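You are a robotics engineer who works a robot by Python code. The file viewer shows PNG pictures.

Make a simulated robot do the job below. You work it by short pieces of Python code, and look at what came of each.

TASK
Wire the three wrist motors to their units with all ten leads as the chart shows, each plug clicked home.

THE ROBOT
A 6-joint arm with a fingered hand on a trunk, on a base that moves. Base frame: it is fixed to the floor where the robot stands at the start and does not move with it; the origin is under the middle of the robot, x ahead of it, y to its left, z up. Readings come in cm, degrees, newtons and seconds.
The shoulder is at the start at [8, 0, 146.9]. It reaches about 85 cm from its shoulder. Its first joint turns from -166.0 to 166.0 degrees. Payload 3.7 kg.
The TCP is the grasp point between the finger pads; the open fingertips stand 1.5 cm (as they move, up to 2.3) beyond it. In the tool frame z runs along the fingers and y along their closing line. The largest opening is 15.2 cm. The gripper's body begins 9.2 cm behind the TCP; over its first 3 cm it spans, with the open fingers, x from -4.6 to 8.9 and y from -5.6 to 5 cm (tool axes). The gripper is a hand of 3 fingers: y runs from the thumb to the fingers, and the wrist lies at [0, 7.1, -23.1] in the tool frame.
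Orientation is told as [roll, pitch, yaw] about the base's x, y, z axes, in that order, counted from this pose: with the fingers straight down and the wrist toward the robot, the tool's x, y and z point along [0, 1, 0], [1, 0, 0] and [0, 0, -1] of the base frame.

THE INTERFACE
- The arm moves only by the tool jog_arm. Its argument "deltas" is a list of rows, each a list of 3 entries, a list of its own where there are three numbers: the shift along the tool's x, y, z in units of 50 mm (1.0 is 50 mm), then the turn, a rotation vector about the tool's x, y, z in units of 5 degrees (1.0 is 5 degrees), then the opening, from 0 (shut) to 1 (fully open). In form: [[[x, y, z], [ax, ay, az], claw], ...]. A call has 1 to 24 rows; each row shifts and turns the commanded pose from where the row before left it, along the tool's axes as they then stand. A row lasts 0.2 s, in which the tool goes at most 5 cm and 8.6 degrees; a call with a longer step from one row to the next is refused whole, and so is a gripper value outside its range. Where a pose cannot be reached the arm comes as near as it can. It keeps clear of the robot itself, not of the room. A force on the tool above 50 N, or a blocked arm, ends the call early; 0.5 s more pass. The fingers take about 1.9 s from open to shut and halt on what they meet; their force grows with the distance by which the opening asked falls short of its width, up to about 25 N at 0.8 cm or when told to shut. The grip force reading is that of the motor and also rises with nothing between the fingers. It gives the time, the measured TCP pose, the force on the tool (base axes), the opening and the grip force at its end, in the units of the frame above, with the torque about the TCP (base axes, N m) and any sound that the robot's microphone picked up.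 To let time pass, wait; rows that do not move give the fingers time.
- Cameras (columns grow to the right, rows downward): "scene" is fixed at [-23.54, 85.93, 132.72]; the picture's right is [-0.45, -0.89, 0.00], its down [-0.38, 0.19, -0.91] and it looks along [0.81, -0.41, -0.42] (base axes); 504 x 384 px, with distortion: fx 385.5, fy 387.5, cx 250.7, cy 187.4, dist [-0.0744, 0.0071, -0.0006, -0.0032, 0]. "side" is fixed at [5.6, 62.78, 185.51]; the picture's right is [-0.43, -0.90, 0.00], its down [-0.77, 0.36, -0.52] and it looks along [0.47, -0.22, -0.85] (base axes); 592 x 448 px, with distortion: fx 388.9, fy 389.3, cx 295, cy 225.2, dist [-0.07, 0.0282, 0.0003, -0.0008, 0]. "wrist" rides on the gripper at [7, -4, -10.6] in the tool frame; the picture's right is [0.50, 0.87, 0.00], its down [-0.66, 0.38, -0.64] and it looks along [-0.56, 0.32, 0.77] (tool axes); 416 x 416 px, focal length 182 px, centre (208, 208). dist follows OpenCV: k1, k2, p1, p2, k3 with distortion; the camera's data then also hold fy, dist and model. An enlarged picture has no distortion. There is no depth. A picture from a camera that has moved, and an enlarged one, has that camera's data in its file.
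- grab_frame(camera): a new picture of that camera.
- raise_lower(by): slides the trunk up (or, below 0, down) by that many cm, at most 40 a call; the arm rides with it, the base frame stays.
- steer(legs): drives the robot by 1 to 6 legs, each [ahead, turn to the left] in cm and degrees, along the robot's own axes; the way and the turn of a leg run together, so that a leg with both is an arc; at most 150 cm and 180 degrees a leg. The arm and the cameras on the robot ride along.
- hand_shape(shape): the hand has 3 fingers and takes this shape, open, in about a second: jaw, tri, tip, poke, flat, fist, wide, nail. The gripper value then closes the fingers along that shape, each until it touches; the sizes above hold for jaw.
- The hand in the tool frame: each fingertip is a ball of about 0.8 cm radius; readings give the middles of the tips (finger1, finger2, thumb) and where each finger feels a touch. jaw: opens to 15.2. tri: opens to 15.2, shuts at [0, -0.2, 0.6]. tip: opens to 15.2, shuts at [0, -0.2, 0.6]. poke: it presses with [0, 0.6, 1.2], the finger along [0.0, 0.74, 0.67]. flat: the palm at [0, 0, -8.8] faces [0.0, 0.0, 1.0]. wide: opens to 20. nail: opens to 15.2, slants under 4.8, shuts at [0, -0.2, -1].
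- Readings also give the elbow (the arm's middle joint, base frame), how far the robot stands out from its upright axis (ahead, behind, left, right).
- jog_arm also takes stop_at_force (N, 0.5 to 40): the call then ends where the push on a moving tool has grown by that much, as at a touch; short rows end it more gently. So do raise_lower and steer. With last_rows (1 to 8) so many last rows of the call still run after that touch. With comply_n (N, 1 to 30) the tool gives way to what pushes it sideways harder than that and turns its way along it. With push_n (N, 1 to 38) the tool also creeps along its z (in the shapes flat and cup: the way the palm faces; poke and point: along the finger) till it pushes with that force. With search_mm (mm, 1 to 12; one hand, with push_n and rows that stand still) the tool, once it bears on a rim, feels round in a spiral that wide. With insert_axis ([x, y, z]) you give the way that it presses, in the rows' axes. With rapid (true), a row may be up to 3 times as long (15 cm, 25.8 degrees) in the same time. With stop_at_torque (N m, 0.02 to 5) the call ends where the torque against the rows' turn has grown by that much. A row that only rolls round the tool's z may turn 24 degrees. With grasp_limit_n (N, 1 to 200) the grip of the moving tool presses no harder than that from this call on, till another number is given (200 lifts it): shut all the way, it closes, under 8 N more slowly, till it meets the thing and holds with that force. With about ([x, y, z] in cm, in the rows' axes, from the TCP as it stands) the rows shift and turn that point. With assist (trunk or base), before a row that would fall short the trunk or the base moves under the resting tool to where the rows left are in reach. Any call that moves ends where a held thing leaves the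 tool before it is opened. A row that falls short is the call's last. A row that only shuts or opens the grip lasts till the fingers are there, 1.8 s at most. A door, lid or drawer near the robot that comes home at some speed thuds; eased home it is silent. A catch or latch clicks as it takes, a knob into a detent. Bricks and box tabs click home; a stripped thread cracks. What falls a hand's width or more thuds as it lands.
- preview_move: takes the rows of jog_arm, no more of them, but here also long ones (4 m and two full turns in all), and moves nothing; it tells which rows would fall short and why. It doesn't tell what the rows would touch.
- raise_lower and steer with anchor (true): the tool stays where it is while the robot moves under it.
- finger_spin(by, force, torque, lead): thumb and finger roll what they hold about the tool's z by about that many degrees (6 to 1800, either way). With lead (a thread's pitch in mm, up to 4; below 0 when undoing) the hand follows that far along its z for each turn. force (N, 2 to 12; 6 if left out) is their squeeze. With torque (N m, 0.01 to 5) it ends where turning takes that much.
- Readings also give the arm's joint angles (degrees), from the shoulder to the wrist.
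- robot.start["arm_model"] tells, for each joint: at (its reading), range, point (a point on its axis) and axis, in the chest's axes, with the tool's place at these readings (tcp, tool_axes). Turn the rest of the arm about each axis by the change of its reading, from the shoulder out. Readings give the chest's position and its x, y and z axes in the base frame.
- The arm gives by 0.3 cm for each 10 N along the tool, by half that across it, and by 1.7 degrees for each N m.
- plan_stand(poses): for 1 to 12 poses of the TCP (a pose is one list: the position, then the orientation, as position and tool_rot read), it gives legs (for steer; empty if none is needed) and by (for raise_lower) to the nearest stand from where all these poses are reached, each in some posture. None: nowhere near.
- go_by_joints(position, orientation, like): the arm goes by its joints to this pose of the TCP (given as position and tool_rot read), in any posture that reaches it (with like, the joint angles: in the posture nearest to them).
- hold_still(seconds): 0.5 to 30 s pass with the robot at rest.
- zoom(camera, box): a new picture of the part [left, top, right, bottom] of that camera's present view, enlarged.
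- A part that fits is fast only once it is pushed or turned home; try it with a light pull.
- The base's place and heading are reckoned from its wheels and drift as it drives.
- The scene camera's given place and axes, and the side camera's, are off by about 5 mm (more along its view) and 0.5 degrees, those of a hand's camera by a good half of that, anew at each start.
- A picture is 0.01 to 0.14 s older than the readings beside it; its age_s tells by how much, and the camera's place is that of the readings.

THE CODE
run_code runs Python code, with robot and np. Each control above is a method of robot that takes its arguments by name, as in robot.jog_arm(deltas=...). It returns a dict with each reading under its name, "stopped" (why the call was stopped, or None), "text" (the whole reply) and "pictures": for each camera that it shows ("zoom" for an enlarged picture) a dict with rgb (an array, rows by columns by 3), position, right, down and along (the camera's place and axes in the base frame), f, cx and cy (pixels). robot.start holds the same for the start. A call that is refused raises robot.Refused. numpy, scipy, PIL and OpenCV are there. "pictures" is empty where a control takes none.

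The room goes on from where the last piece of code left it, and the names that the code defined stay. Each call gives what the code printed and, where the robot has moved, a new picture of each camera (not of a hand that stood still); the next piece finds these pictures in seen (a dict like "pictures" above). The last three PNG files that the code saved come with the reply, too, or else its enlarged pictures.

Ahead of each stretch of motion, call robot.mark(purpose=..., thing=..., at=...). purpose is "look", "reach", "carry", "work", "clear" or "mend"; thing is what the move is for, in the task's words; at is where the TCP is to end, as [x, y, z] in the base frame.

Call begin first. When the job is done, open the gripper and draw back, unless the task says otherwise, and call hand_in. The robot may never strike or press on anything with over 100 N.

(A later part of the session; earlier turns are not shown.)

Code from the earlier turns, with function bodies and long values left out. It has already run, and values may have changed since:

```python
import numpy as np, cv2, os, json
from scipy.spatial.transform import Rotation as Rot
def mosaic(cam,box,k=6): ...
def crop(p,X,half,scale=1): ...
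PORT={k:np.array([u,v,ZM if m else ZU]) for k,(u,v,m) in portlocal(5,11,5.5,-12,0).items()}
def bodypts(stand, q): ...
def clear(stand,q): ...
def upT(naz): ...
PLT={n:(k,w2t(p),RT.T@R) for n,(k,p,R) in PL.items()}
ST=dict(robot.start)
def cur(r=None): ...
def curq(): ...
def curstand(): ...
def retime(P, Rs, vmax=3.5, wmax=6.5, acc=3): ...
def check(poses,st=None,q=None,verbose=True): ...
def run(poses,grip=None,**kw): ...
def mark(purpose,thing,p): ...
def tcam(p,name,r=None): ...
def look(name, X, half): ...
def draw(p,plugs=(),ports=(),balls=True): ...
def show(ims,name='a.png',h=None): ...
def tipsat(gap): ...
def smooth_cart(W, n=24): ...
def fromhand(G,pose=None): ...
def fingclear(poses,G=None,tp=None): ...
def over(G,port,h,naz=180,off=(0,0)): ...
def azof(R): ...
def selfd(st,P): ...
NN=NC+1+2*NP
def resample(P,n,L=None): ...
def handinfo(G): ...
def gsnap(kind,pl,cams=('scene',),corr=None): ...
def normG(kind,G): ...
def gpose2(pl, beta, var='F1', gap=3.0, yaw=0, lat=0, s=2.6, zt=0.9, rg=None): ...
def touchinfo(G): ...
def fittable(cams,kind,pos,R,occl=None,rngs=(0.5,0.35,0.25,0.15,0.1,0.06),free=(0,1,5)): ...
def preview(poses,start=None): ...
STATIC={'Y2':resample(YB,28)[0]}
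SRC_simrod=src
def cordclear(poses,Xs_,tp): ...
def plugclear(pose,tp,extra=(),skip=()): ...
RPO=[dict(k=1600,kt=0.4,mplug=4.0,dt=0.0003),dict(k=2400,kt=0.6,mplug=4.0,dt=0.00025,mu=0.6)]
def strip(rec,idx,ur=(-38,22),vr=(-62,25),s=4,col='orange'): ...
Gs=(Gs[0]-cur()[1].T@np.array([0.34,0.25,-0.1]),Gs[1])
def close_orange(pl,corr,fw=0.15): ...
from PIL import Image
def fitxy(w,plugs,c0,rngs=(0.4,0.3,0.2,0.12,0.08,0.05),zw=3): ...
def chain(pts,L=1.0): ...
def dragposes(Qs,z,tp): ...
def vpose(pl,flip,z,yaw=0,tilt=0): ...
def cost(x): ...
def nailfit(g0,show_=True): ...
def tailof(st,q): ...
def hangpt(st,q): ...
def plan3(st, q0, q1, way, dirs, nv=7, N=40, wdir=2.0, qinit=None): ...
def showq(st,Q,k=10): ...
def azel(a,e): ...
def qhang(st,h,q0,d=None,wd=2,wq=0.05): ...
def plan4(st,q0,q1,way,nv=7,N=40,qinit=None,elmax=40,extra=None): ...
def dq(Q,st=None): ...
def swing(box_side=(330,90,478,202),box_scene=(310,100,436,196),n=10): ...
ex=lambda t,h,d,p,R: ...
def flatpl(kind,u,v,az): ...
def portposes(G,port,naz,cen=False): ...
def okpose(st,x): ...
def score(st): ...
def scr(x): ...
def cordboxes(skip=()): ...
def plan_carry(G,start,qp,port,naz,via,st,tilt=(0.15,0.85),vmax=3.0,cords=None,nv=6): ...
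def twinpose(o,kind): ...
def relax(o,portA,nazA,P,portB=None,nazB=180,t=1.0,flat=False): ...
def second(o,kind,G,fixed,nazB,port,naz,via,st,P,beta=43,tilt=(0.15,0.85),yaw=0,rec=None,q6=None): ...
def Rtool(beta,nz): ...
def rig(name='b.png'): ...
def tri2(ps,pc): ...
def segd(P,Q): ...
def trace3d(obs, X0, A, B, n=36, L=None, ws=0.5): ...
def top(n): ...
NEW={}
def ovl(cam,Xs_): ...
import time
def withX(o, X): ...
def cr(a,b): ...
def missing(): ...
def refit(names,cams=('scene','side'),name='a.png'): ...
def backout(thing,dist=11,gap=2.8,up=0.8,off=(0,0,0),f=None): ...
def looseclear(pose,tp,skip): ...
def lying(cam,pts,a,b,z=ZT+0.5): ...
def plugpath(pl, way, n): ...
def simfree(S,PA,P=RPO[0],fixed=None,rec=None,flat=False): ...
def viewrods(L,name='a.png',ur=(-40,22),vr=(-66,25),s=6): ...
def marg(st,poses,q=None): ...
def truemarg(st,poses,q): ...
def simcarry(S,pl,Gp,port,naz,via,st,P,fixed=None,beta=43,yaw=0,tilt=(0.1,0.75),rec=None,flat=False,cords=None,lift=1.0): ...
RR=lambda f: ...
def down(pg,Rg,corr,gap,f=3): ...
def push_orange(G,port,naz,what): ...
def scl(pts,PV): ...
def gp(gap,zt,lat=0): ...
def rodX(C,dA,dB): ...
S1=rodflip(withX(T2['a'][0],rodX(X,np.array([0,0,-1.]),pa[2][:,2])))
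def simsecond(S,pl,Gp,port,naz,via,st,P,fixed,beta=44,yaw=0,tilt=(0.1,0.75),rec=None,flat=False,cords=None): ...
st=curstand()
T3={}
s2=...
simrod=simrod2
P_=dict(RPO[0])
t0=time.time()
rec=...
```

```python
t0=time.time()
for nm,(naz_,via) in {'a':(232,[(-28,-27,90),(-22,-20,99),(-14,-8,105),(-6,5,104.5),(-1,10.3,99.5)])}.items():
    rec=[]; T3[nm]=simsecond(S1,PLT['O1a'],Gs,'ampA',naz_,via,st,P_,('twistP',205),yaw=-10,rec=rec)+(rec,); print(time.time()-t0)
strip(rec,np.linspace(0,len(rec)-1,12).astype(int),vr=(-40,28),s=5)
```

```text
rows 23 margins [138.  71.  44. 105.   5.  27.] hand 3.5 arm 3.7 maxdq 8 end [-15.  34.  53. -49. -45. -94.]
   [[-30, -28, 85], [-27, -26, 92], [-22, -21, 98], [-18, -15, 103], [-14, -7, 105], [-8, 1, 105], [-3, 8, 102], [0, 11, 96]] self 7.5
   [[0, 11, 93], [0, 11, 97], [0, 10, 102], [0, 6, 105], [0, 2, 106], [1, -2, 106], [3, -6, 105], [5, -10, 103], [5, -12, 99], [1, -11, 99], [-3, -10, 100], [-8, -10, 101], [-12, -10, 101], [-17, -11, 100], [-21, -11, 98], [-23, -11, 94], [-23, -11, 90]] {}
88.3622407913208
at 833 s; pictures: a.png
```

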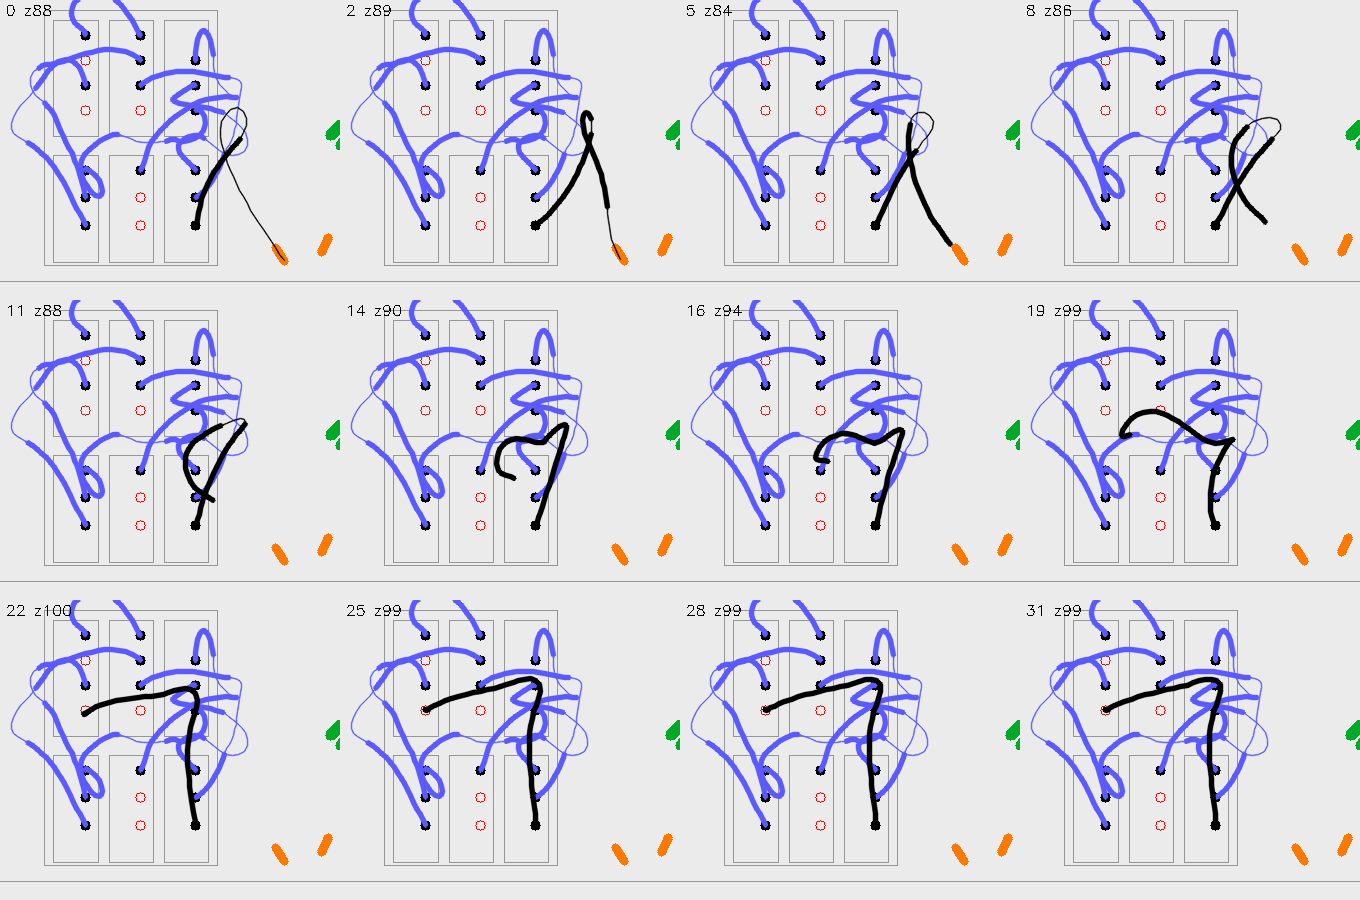

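```python
X=np.array([-7,-17,87]); a=crop(look('side',X,12),X,260,2); b=crop(look('scene',X,12),X,260,2)
w=tcam(mosaic('wrist',[230,250,416,416],k=4),'wrist')
show([a['rgb'],b['rgb']],h=850); Image.fromarray(w['rgb']).save('b.png')
```

```text
at 833 s; pictures: a.png, b.png
```

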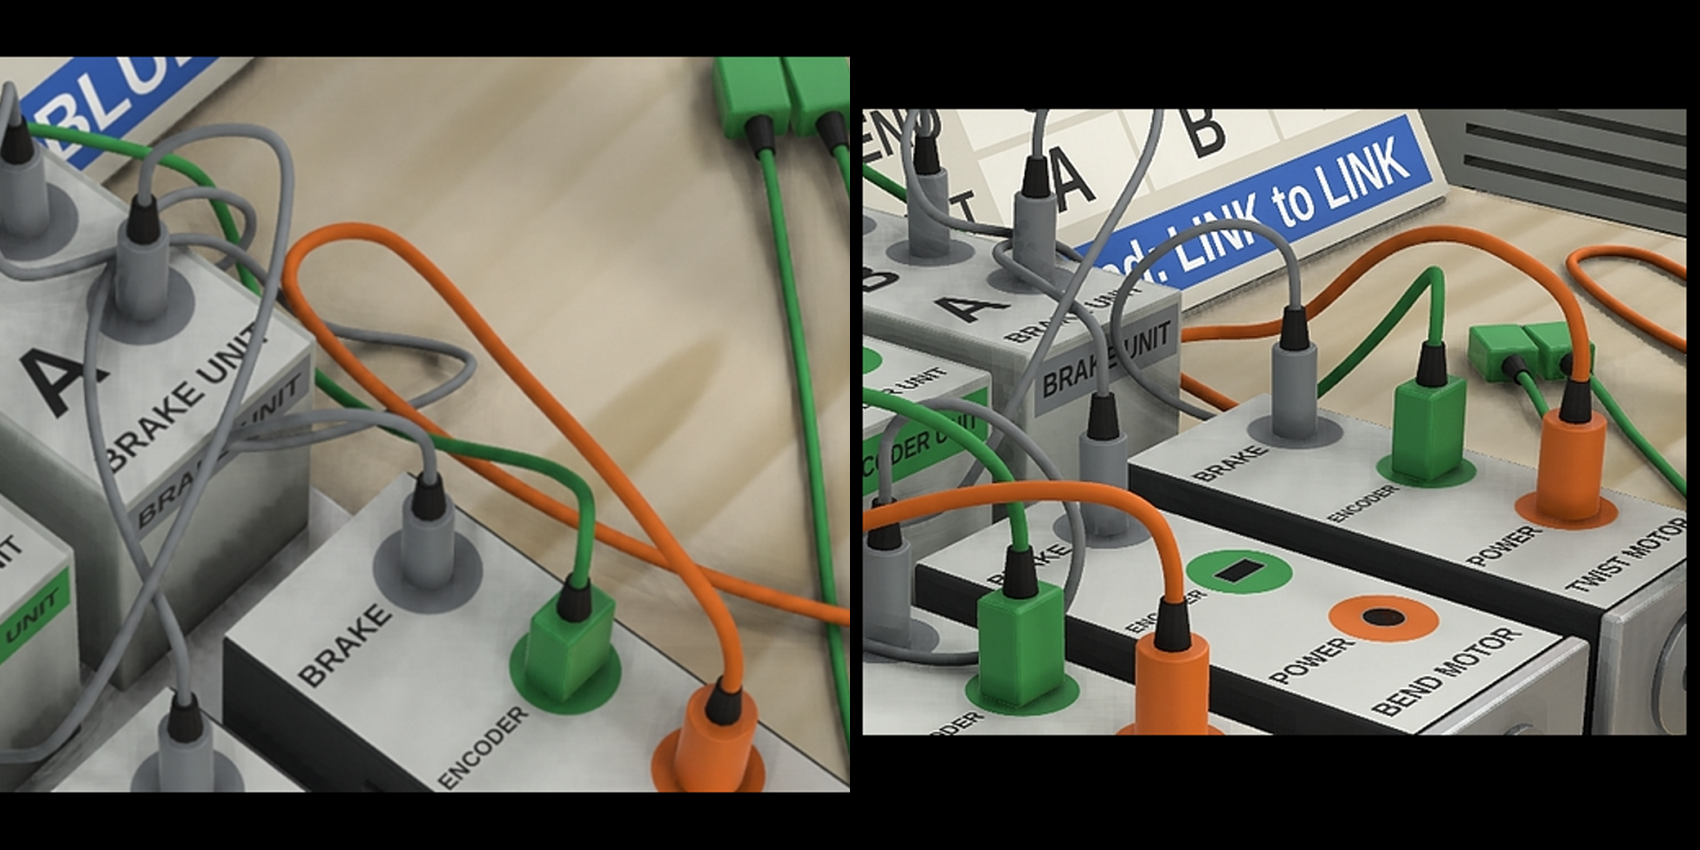

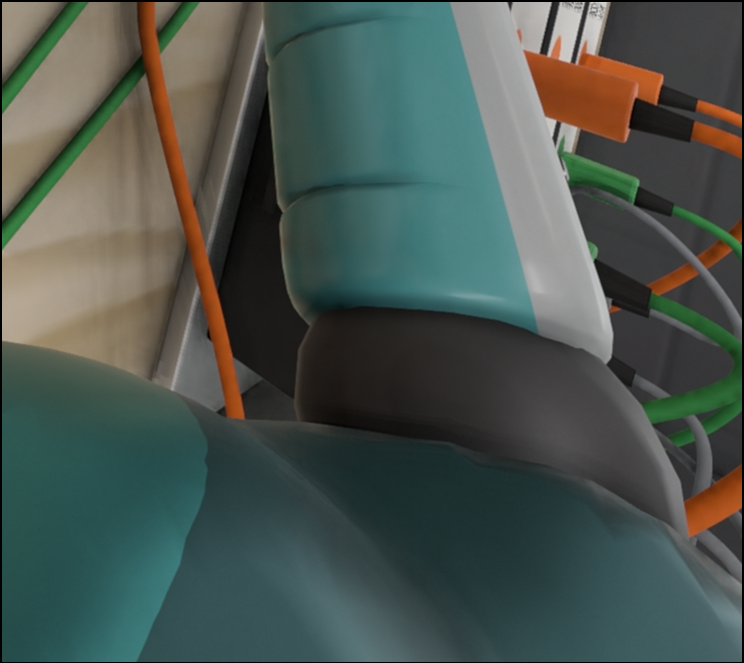

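```python
X=PLT['O1a'][1]-1.5*PLT['O1a'][2][:,2]; V=[crop(look(cm,X,6),X,100,2) for cm in('scene','side')]
pl,e_=fittable(V,*PLT['O1a'],free=(0,1,2,3,4,5),rngs=(0.4,0.25,0.15,0.1,0.06)); print(pl[1].round(2),azof(pl[2]),np.degrees(np.arcsin(-pl[2][2,2])),e_)
PLT['O1a']=flatpl('orange',pl[1][0],pl[1][1],azof(pl[2])); pl=PLT['O1a']
be=45; yw=-8; pg,Rg=gpose2(pl,be,gap=3.1,s=2.3,yaw=yw); hov=(pg+[0,0,2.2],Rg)
p,R=cur(); dR=Rot.from_matrix(Rg@R.T).as_rotvec(); RR=lambda f:Rot.from_rotvec(dR*f).as_matrix()@R
W=[(p,R),(p+[0.1,0,1.6],RR(0.02)),(p+[0,2.0,2.8],RR(0.25)),(hov[0]+[0.5,-3.0,1.0],RR(0.8)),hov]
poses=retime(*smooth_cart(W),vmax=2.4,wmax=6.5,acc=2); c=check(poses); lc=[looseclear(x,tipsat(3.3),()) for x in poses]; print(lc); print(cordclear(poses,[NEW['O1'][:16]],tipsat(3.3)),[plugclear(x,tipsat(3.3)) for x in poses],clear(curstand(),okpose(curstand(),(pg,Rg))[1]))
if c['m']>2 and c['hand']>1.5 and min([9]+[v for d_ in lc[1:] for v in d_.values()])>0.2 and preview(poses):
    mark('reach','free plug of the orange TWIST lead',pg); r=run(poses,grip=3.3/15.2)
    w=tcam(mosaic('wrist',[110,100,320,300],k=3),'wrist'); P2=[PLT['O1a']]; wc,corr=fitxy(w,P2,np.array([-0.3,-0.2,0]),zw=1.5)
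    Image.fromarray(draw(wc,P2,[],False)).save('b.png')
```

```text
[-30.17 -29.    82.82] -147.0511585146609 -0.0823057318209024 0.009666448270980262
  rows 10 margins [120.  73.  46. 130.  11.  39.] hand 3.9 arm 4.0 maxdq 8 end [   5.    7.   72.  -34.  -99. -132.]
[{'O2b': 0.8}, {'O2b': 1.2}, {'O2b': 1.2}, {'O2b': 1.1}, {'O2b': 1.3}, {'O2b': 1.6}, {'O1a': 1.6}, {'O1a': 1.0}, {'O1a': 0.7}, {'O1a': 1.0}]
[19.5, 18.5, 16.5, 14.5, 12.5, 10.6, 8.7, 6.8, 4.6, 3.4] [22.9, 21.3, 19.5, 17.9, 15.9, 13.9, 12.1, 10.0, 7.7, 6.3] (np.float64(2.137569029932516), np.float64(2.139737160597927))
   preview: every row is in reach
t=835.1 tcp [-28.47 -27.8   86.25] F [-0.1  0.5 -0.1] gap 3.38 ff 0.1 q [   5    7   71  -34  -99 -132] zc 147.55 | joints allow a turn about the tool's z of: [60.0, -40.0]
   left [-0.01 -0.06 -0.01] 0.26
[-0.24 -0.3  -0.01 -0.   -0.   -0.  ] res 0.006 73 corr [-0.24 -0.3  -0.01]
at 835 s; pictures: scene, wrist, side, b.png
```

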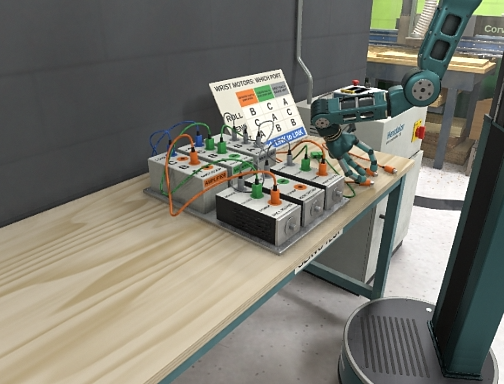

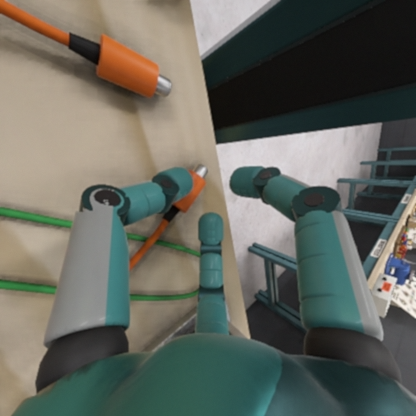

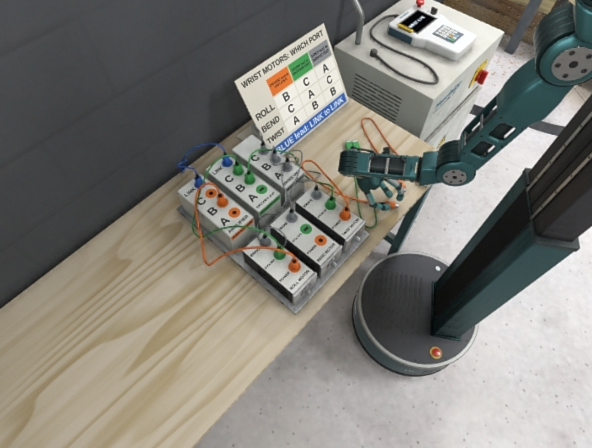

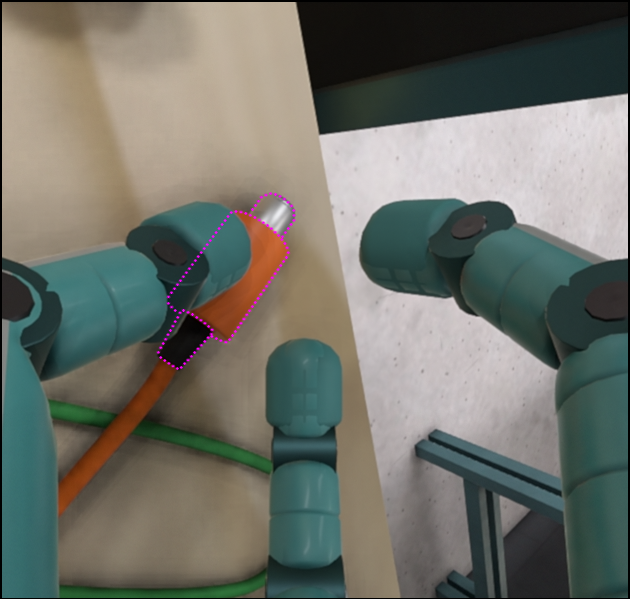

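```python
corr=np.array([-0.26,-0.3,0.0])
T=down(pg,Rg,corr,3.05); print(((T-pl[1])@pl[2]).round(2))
w=tcam(mosaic('wrist',[130,120,290,290],k=3),'wrist'); wc,corr2=fitxy(w,P2,corr,zw=1); Image.fromarray(draw(wc,P2,[],False)).save('b.png')
```

```text
t=837.3 tcp [-28.19 -27.68  83.96] F [ 0.6 -0.7  1. ] gap 3.08 ff 0.1 q [   5   10   62  -34  -94 -129] zc 147.55 | touch: [-, -, [-0.53, -2.45, 1.65]] ; joints allow a turn about the tool's z of: [40.0, -40.0] ; stopped in row 8: the force on the tool changed by as much as was asked; the commanded pose now lies on the row's line, as far along as the tool got
   left [-0.03  0.12 -0.47] 0.32
   over table [0.9  0.82]
[[-0.24  2.2   0.05]
 [-1.93 -0.15 -2.66]
 [ 2.12 -0.23 -2.13]]
[-0.36 -0.25  0.01 -0.    0.   -0.  ] res 0.010 105 corr [-0.36 -0.25  0.01]
at 837 s; pictures: scene, wrist, side, b.png
```

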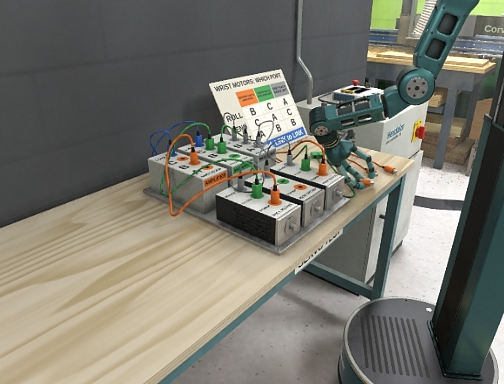

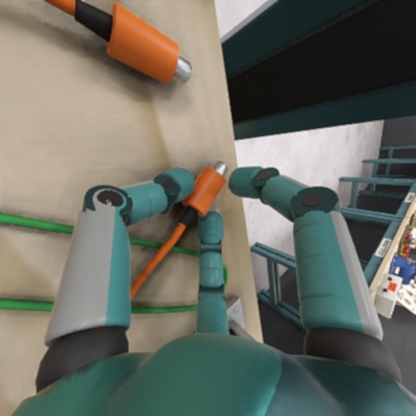

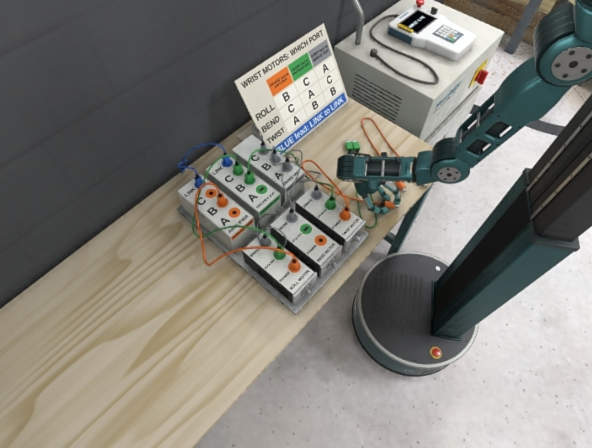

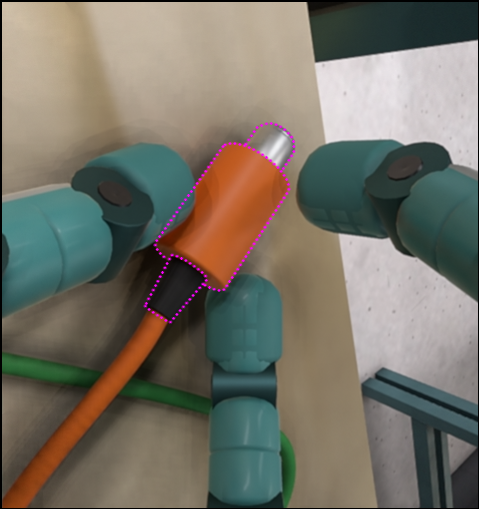

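```python
r=close_orange(pl,corr,fw=0.0)
if ST['finger_gap']>1.7 and ST['finger_force']>8:
    p,R=cur(); mark('carry','orange TWIST lead plug to amplifier A',over(Gs,'ampA',0.9,232)[0])
    ps=[(p+[0.15*z,-0.05*z,z],R) for z in(0.5,1.3,2.3,3.3)]; c=check(ps)
    r=run(ps); print(r['fingertips'])
    a0,Ra=fromhand(Gs); G,V=gsnap('orange',('orange',a0+corr,Ra),cams=('scene','side'),corr=corr); G=normG('orange',(G[0]-cur()[1].T@corr,G[1])); handinfo(G); touchinfo(G)
```

```text
t=838.8 tcp [-28.08 -27.7   83.85] F [0.  0.1 7.5] gap 2.7 ff 19.9 q [   5   10   61  -34  -94 -128] zc 147.53 | mean force: [0.31, -0.23, 6.37] ; touch: [[0.28, 0.17, 0.76], [-1.31, 0.49, 0.37], [-0.27, -1.23, 0.5]] ; joints allow a turn about the tool's z of: [40.0, -40.0]
   left [-0.11  0.02 -0.19] 0.4
[[0.66, 0.37, -0.08], [-1.55, 0.92, 0.4], [0.01, -1.79, 0.36]] [[0.28, 0.17, 0.76], [-1.31, 0.49, 0.37], [-0.27, -1.23, 0.5]]
  rows 4 margins [158.  74.  61. 129.  15.  38.] hand 2.2 arm 2.2 maxdq 3 end [   6.    8.   71.  -35. -100. -134.]
t=840.1 tcp [-27.63 -27.79  87.  ] F [ 0.2 -0.2 -0.4] gap 2.53 ff 15.3 q [   6    8   72  -34 -100 -134] zc 147.55 | touch: [[0.2, 0.25, 0.88], [-1.29, 0.34, 0.37], [-0.24, -1.28, 0.47]] ; joints allow a turn about the tool's z of: [40.0, -40.0]
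   left [ 0.05 -0.07  0.15] 0.39
[[0.64, 0.3, -0.01], [-1.55, 0.92, 0.4], [0.0, -1.87, 0.51]]
  fit moved [0.38 0.06 0.26] [-9.8  8.9 16.2] res 0.012
  tips in plug frame [[0.49, 1.57, -2.17], [-1.42, 0.53, -2.98], [1.62, -0.4, -2.65]] beta 39
  tips in plug frame [[0.31, 1.67, -1.8], [-1.36, 0.28, -2.61], [1.8, -0.05, -2.28]] beta 39
  touches in plug frame [[0.03, 0.81, -1.37], [-0.73, 0.21, -2.62], [1.18, 0.09, -2.31]]
at 840 s; pictures: scene, wrist, side, a.png
```

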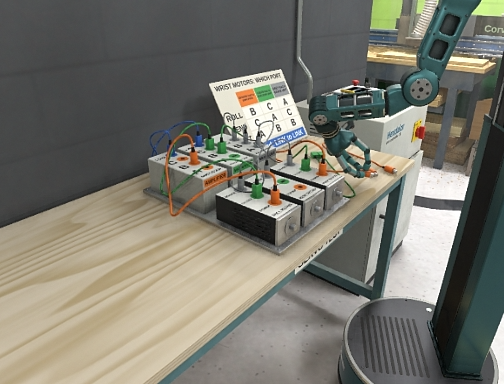

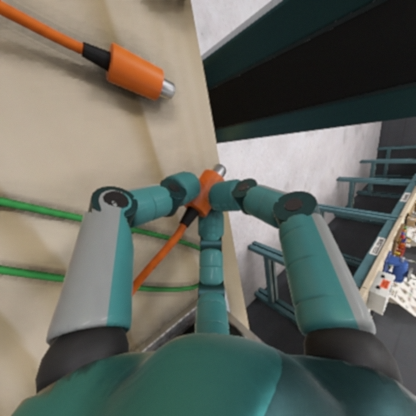

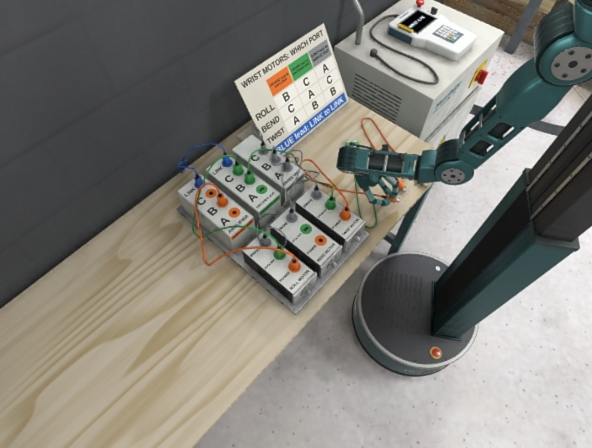

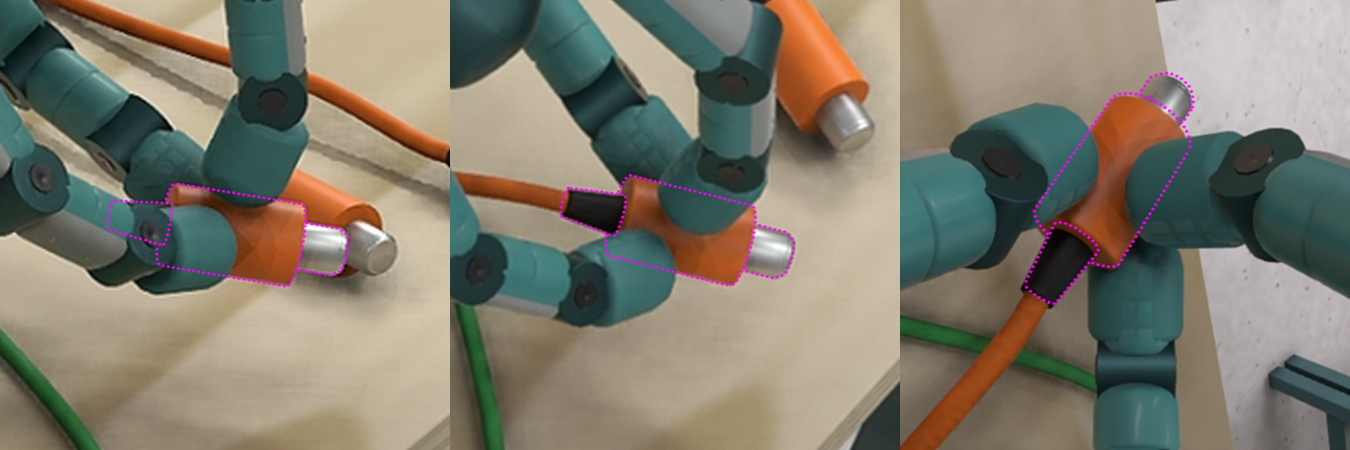

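```python
tpo=np.array(ST['fingertips'])
for nz in(200,210,220,230):
    x=over(G,'ampA',-0.8,nz); o=okpose(curstand(),x); x=over(G,'ampA',0,nz)
    print(nz,None if o is None else (int(o[0]),o[1].round().tolist(),np.round(clear(curstand(),o[1]),1).tolist()),plugclear(x,tpo),fingclear([x],tp=tpo),{k_:cordclear([x],[STATIC[k_]],tpo)[0] for k_ in('Y1','Y2','G1','O3')})
naz=218; STATIC['O1']=resample(NEW['O1'],46)[0][:14]
via=[(-26,-28,91),(-19,-26,99),(-11,-16,105.5),(-7,-3,106),(-3,8,103),(-0.6,10.7,98.5)]
Dn,full,c=plan_carry(G,cur(),curq(),'ampA',naz,via,curstand(),tilt=(0.05,0.6),vmax=3.0)
print([fromhand(G,x)[0].round().astype(int).tolist() for x in full]); print(c['Q'][::3].round().astype(int).tolist()); print([plugclear(x,tpo) for x in full]); print(cordclear(full,list(STATIC.values()),tpo)); print(min((selfd(curstand(),bodypts(curstand(),q)[0])-bodypts(curstand(),q)[1]).min().round(1) for q in c['Q']))
```

```text
200 (3, [-22.0, 43.0, 23.0, -73.0, -57.0, -37.0], [2.6, 8.6]) 2.6 0.37 {'Y1': 1.8, 'Y2': 3.4, 'G1': 2.9, 'O3': 4.1}
210 (21, [-18.0, 34.0, 41.0, -68.0, -48.0, -52.0], [3.7, 9.4]) 2.2 0.37 {'Y1': 2.2, 'Y2': 3.4, 'G1': 2.9, 'O3': 3.8}
220 (28, [-15.0, 30.0, 48.0, -62.0, -38.0, -65.0], [3.9, 8.8]) 1.9 0.4 {'Y1': 3.1, 'Y2': 3.7, 'G1': 3.0, 'O3': 3.4}
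230 (30, [-10.0, 29.0, 50.0, -51.0, -26.0, -81.0], [2.4, 8.5]) 1.5 0.55 {'Y1': 4.3, 'Y2': 4.0, 'G1': 3.1, 'O3': 3.0}
  rows 24 margins [140.  71.  43.  95.   5.  39.] hand 4.4 arm 4.9 maxdq 9 end [-15.  28.  59. -54. -45. -74.]
[[-29, -28, 86], [-28, -28, 88], [-27, -28, 90], [-25, -28, 92], [-23, -28, 94], [-21, -27, 96], [-19, -26, 98], [-17, -25, 100], [-15, -23, 102], [-14, -21, 104], [-12, -19, 105], [-11, -16, 106], [-10, -13, 106], [-9, -10, 106], [-8, -7, 106], [-7, -4, 106], [-6, -1, 106], [-5, 2, 105], [-4, 5, 104], [-3, 8, 103], [-2, 10, 101], [-1, 11, 98], [0, 11, 96], [0, 11, 95]]
[[4, 8, 74, -36, -101, -133], [-2, 5, 90, -49, -108, -131], [-6, 9, 100, -61, -110, -130], [-11, 14, 104, -68, -109, -124], [-18, 18, 103, -68, -103, -113], [-23, 21, 97, -65, -93, -102], [-24, 25, 84, -62, -78, -91], [-19, 27, 66, -57, -54, -78]]
[6.9, 7.2, 7.2, 7.5, 7.9, 8.0, 8.7, 9.9, 10.4, 10.9, 11.4, 11.6, 12.2, 12.6, 12.6, 13.0, 12.1, 11.6, 11.4, 10.4, 7.4, 4.6, 3.0, 2.5]
[3.8, 4.4, 5.4, 6.2, 6.1, 5.8, 5.6, 6.5, 7.2, 8.3, 8.2, 7.7, 7.8, 8.2, 8.8, 10.0, 9.9, 9.4, 9.3, 8.6, 6.9, 4.4, 3.3, 3.0]
7.5
at 840 s; pictures: none, as the robot has not moved
```

```python
if preview(full):
    r=run(full[:13]); print(np.array(ST['fingertips']).round(2).tolist()); RV=rig()
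```

```text
preview: every row is in reach
t=843.2 tcp [-10.3  -12.19 108.49] F [ 0.1 -0.4 -1.3] gap 2.55 ff 19.7 q [ -18   18  104  -68 -104 -113] zc 147.55 | touch: [[0.13, 0.08, 0.82], [-1.28, 0.39, 0.26], [-0.2, -1.37, 0.36]] ; joints allow a turn about the tool's z of: [20.0, -60.0]
   left [ 0.02  0.15 -0.08] 0.24
[[0.49, 0.25, -0.02], [-1.5, 0.87, 0.32], [0.0, -1.72, 0.44]]
at 843 s; pictures: scene, wrist, side, b.png, c.png
```

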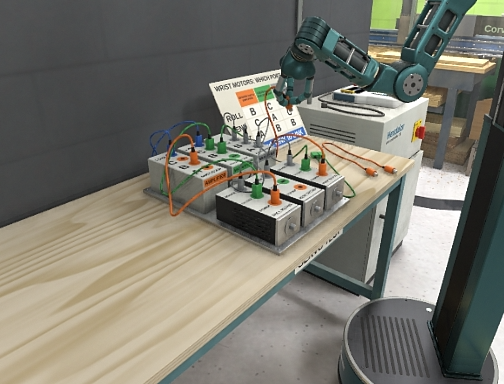

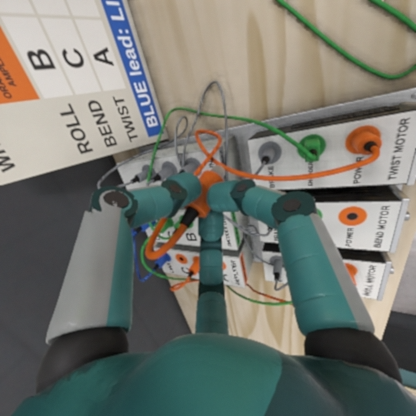

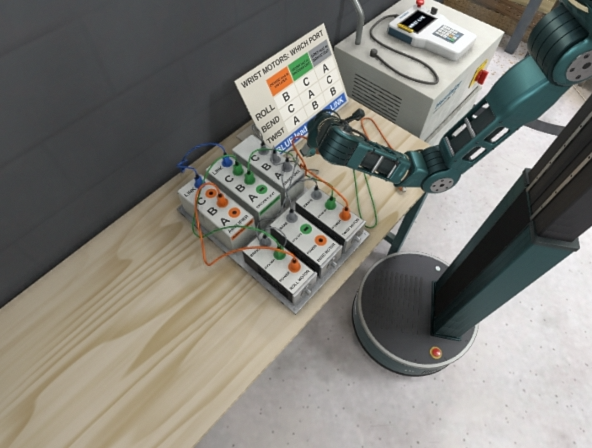

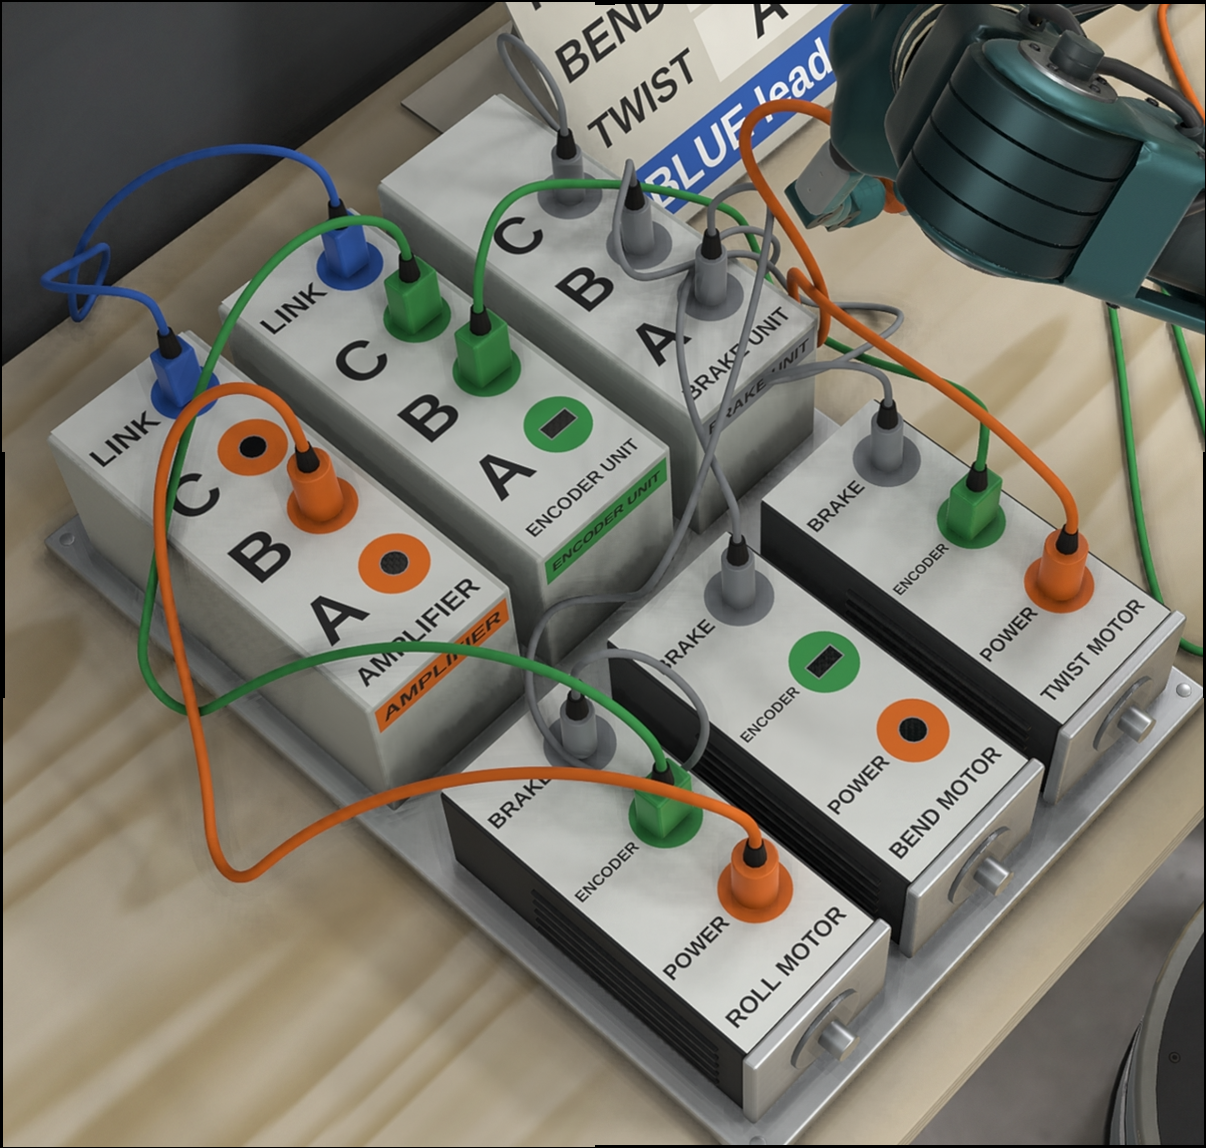

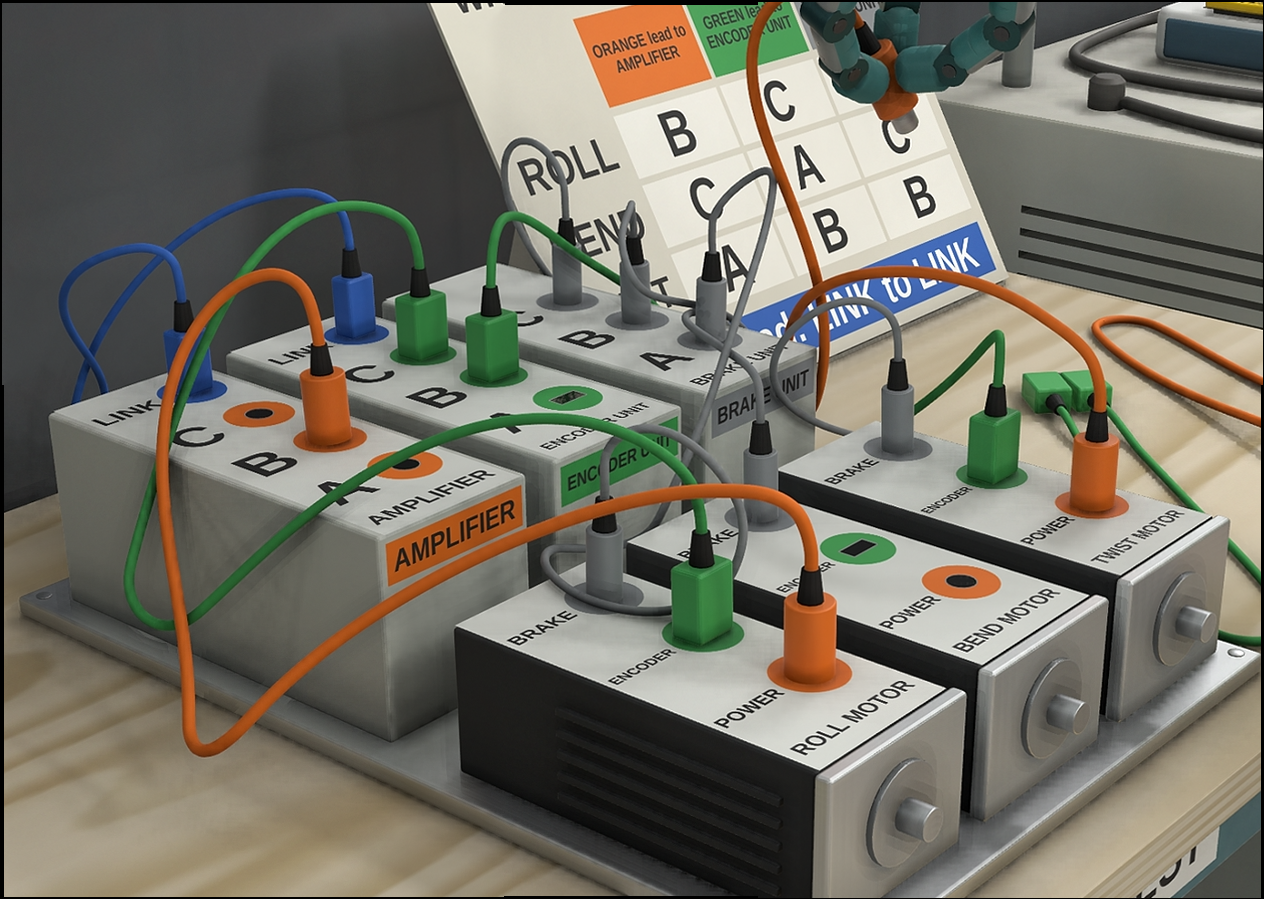

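```python
STATIC.pop('O1',None)
via=[(-9,-8,109.5),(-7.5,0,110.5),(-4.5,7.5,106),(-1,10.7,99.5)]
Dn,full,c=plan_carry(G,cur(),curq(),'ampA',naz,via,curstand(),tilt=(0.0,0.6),vmax=2.6)
print([fromhand(G,x)[0].round().astype(int).tolist() for x in full]); print(c['Q'][::3].round().astype(int).tolist())
k=next(i for i,x in enumerate(full) if fromhand(G,x)[0][1]>3.0)
if c['m']>2 and preview(full):
    r=run(full[:k+1]); print(np.array(ST['fingertips']).round(2).tolist()); RV=rig()
```

```text
rows 16 margins [136.  84.  42.  91.  12.  60.] hand 5.5 arm 12.2 maxdq 6 end [-15.  28.  59. -54. -45. -75.]
[[-10, -12, 107], [-10, -11, 108], [-9, -9, 109], [-9, -6, 110], [-8, -4, 111], [-8, -1, 111], [-7, 1, 110], [-6, 4, 109], [-6, 6, 108], [-5, 7, 106], [-3, 9, 104], [-2, 10, 102], [-1, 10, 100], [-1, 11, 98], [0, 11, 96], [0, 11, 95]]
[[-19, 18, 104, -69, -103, -112], [-25, 19, 105, -73, -98, -106], [-28, 22, 98, -70, -90, -99], [-27, 24, 86, -64, -75, -89], [-21, 27, 70, -60, -58, -80], [-15, 28, 59, -54, -45, -75]]
   preview: every row is in reach
t=846.0 tcp [ -7.48   3.74 111.61] F [-0.6 -0.5 -0.8] gap 2.52 ff 20.1 q [-28  22  95 -68 -85 -95] zc 147.55 | touch: [[0.3, -0.02, 0.95], [-1.22, 0.38, 0.31], [-0.21, -1.32, 0.41]] ; joints allow a turn about the tool's z of: [50.0, -60.0]
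   left [-0.17 -0.1  -0.13] 0.5
[[0.6, 0.32, 0.01], [-1.5, 0.87, 0.32], [0.0, -1.72, 0.44]]
at 846 s; pictures: scene, wrist, side, b.png, c.png
```

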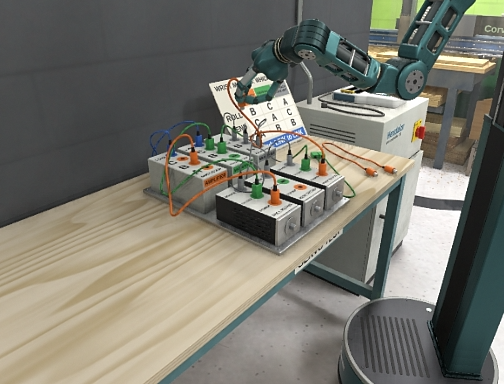

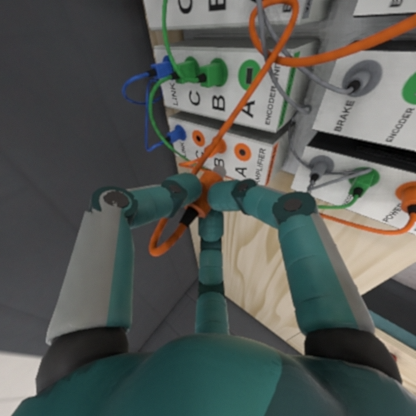

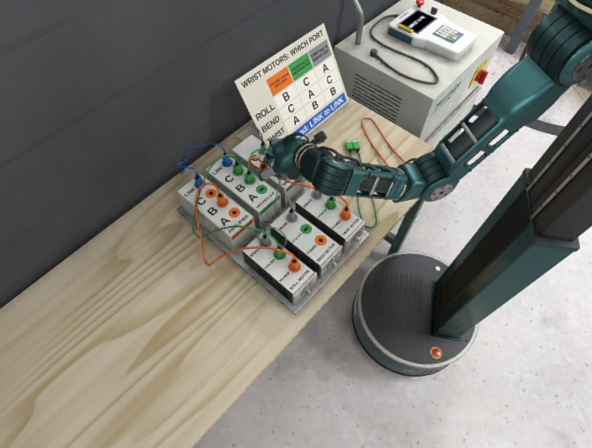

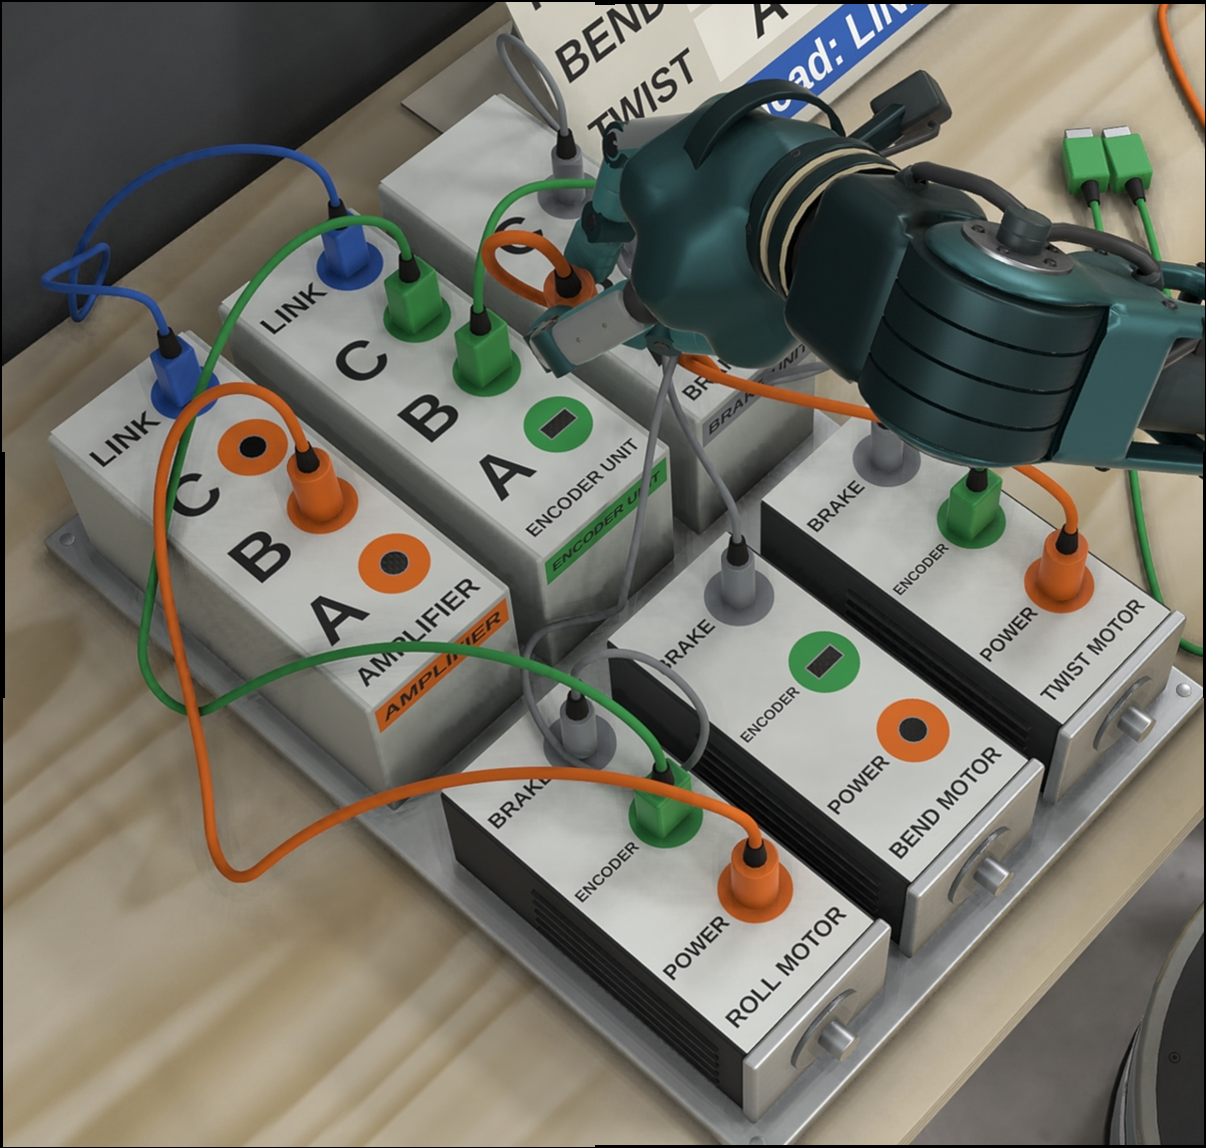

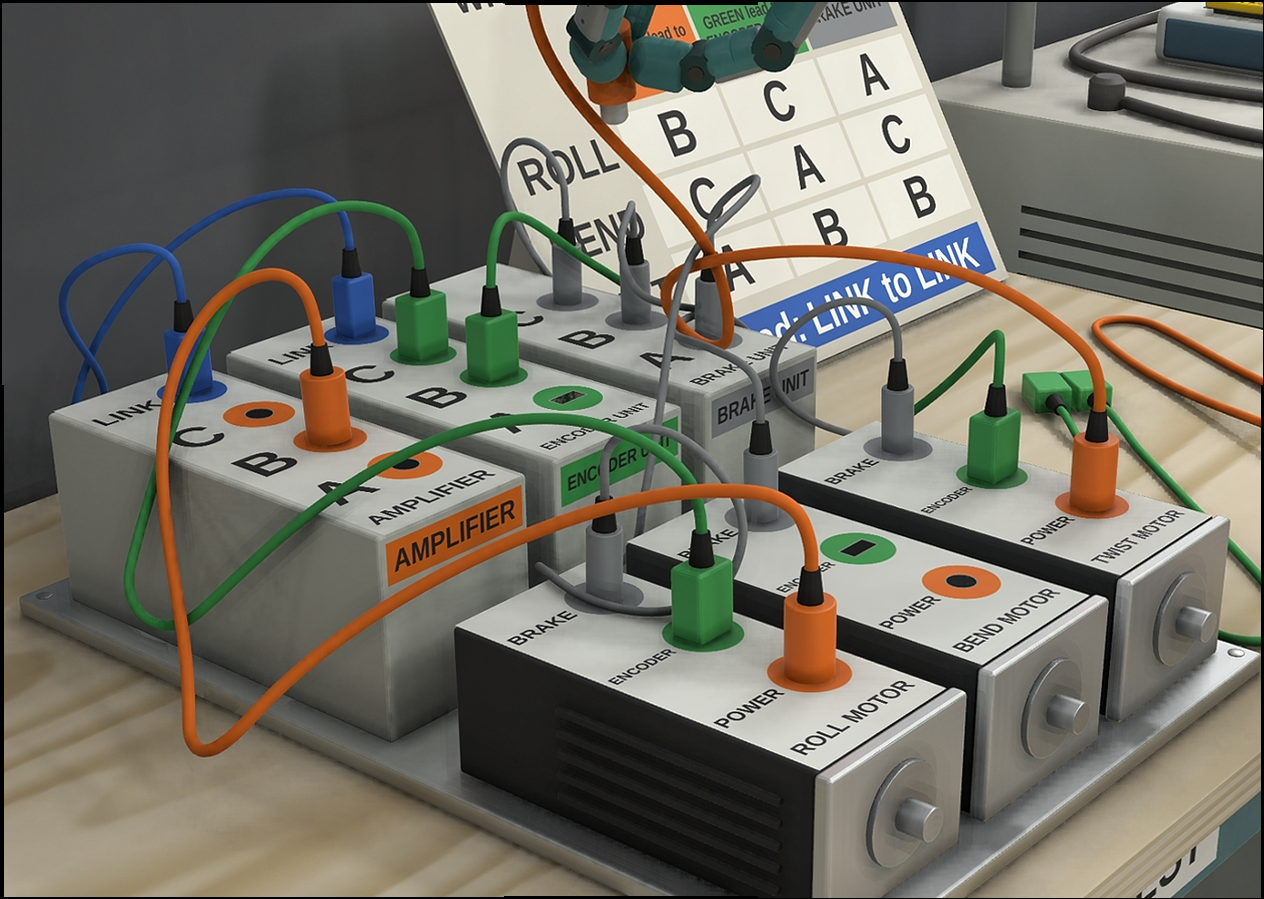

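```python
import inspect
print(k,len(full),cur(),curq(),G)
```

```text
7 16 (array([ -7.47620854,   3.73599975, 111.61014311]), array([[-0.36815717, -0.69825671,  0.61392008],
       [-0.83118266,  0.54306636,  0.11922378],
       [-0.41664815, -0.46638664, -0.78031264]])) [-28.3  22.3  95.4 -67.5 -85.2 -95.2] (array([0.45866719, 0.23523656, 2.45579298]), array([[ 0.49689138,  0.64452146,  0.5811119 ],
       [-0.86061586,  0.45203983,  0.23452149],
       [-0.11153159, -0.61664583,  0.77930009]]))
at 846 s; pictures: none, as the robot has not moved
```

```python
ms,mc=rig()
for i in range(k,len(full)): print(i, full[i][0].round(1), (fromhand(G,full[i])[0]-PORT['ampA']).round(1))
Image.fromarray(robot.grab_frame(camera='scene')['pictures']['scene']['rgb']).resize((1008,768)).save('a.png')
```

```text
7 [ -7.6   3.6 111.5] [-6.5 -7.3 16.4]
8 [ -6.8   5.5 110. ] [-5.6 -5.4 15. ]
9 [ -5.7   7.1 108.4] [-4.6 -3.7 13.3]
10 [ -4.6   8.3 106.6] [-3.4 -2.3 11.5]
11 [ -3.4   9.3 104.6] [-2.3 -1.3  9.5]
12 [ -2.4   9.9 102.4] [-1.4 -0.5  7.3]
13 [ -1.5  10.2 100.1] [-0.6 -0.1  5. ]
14 [-1.  10.2 98.5] [-0.2 -0.   3.4]
15 [-0.7 10.1 97.7] [ 0.  -0.   2.6]
at 846 s; pictures: b.png, c.png, a.png
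```

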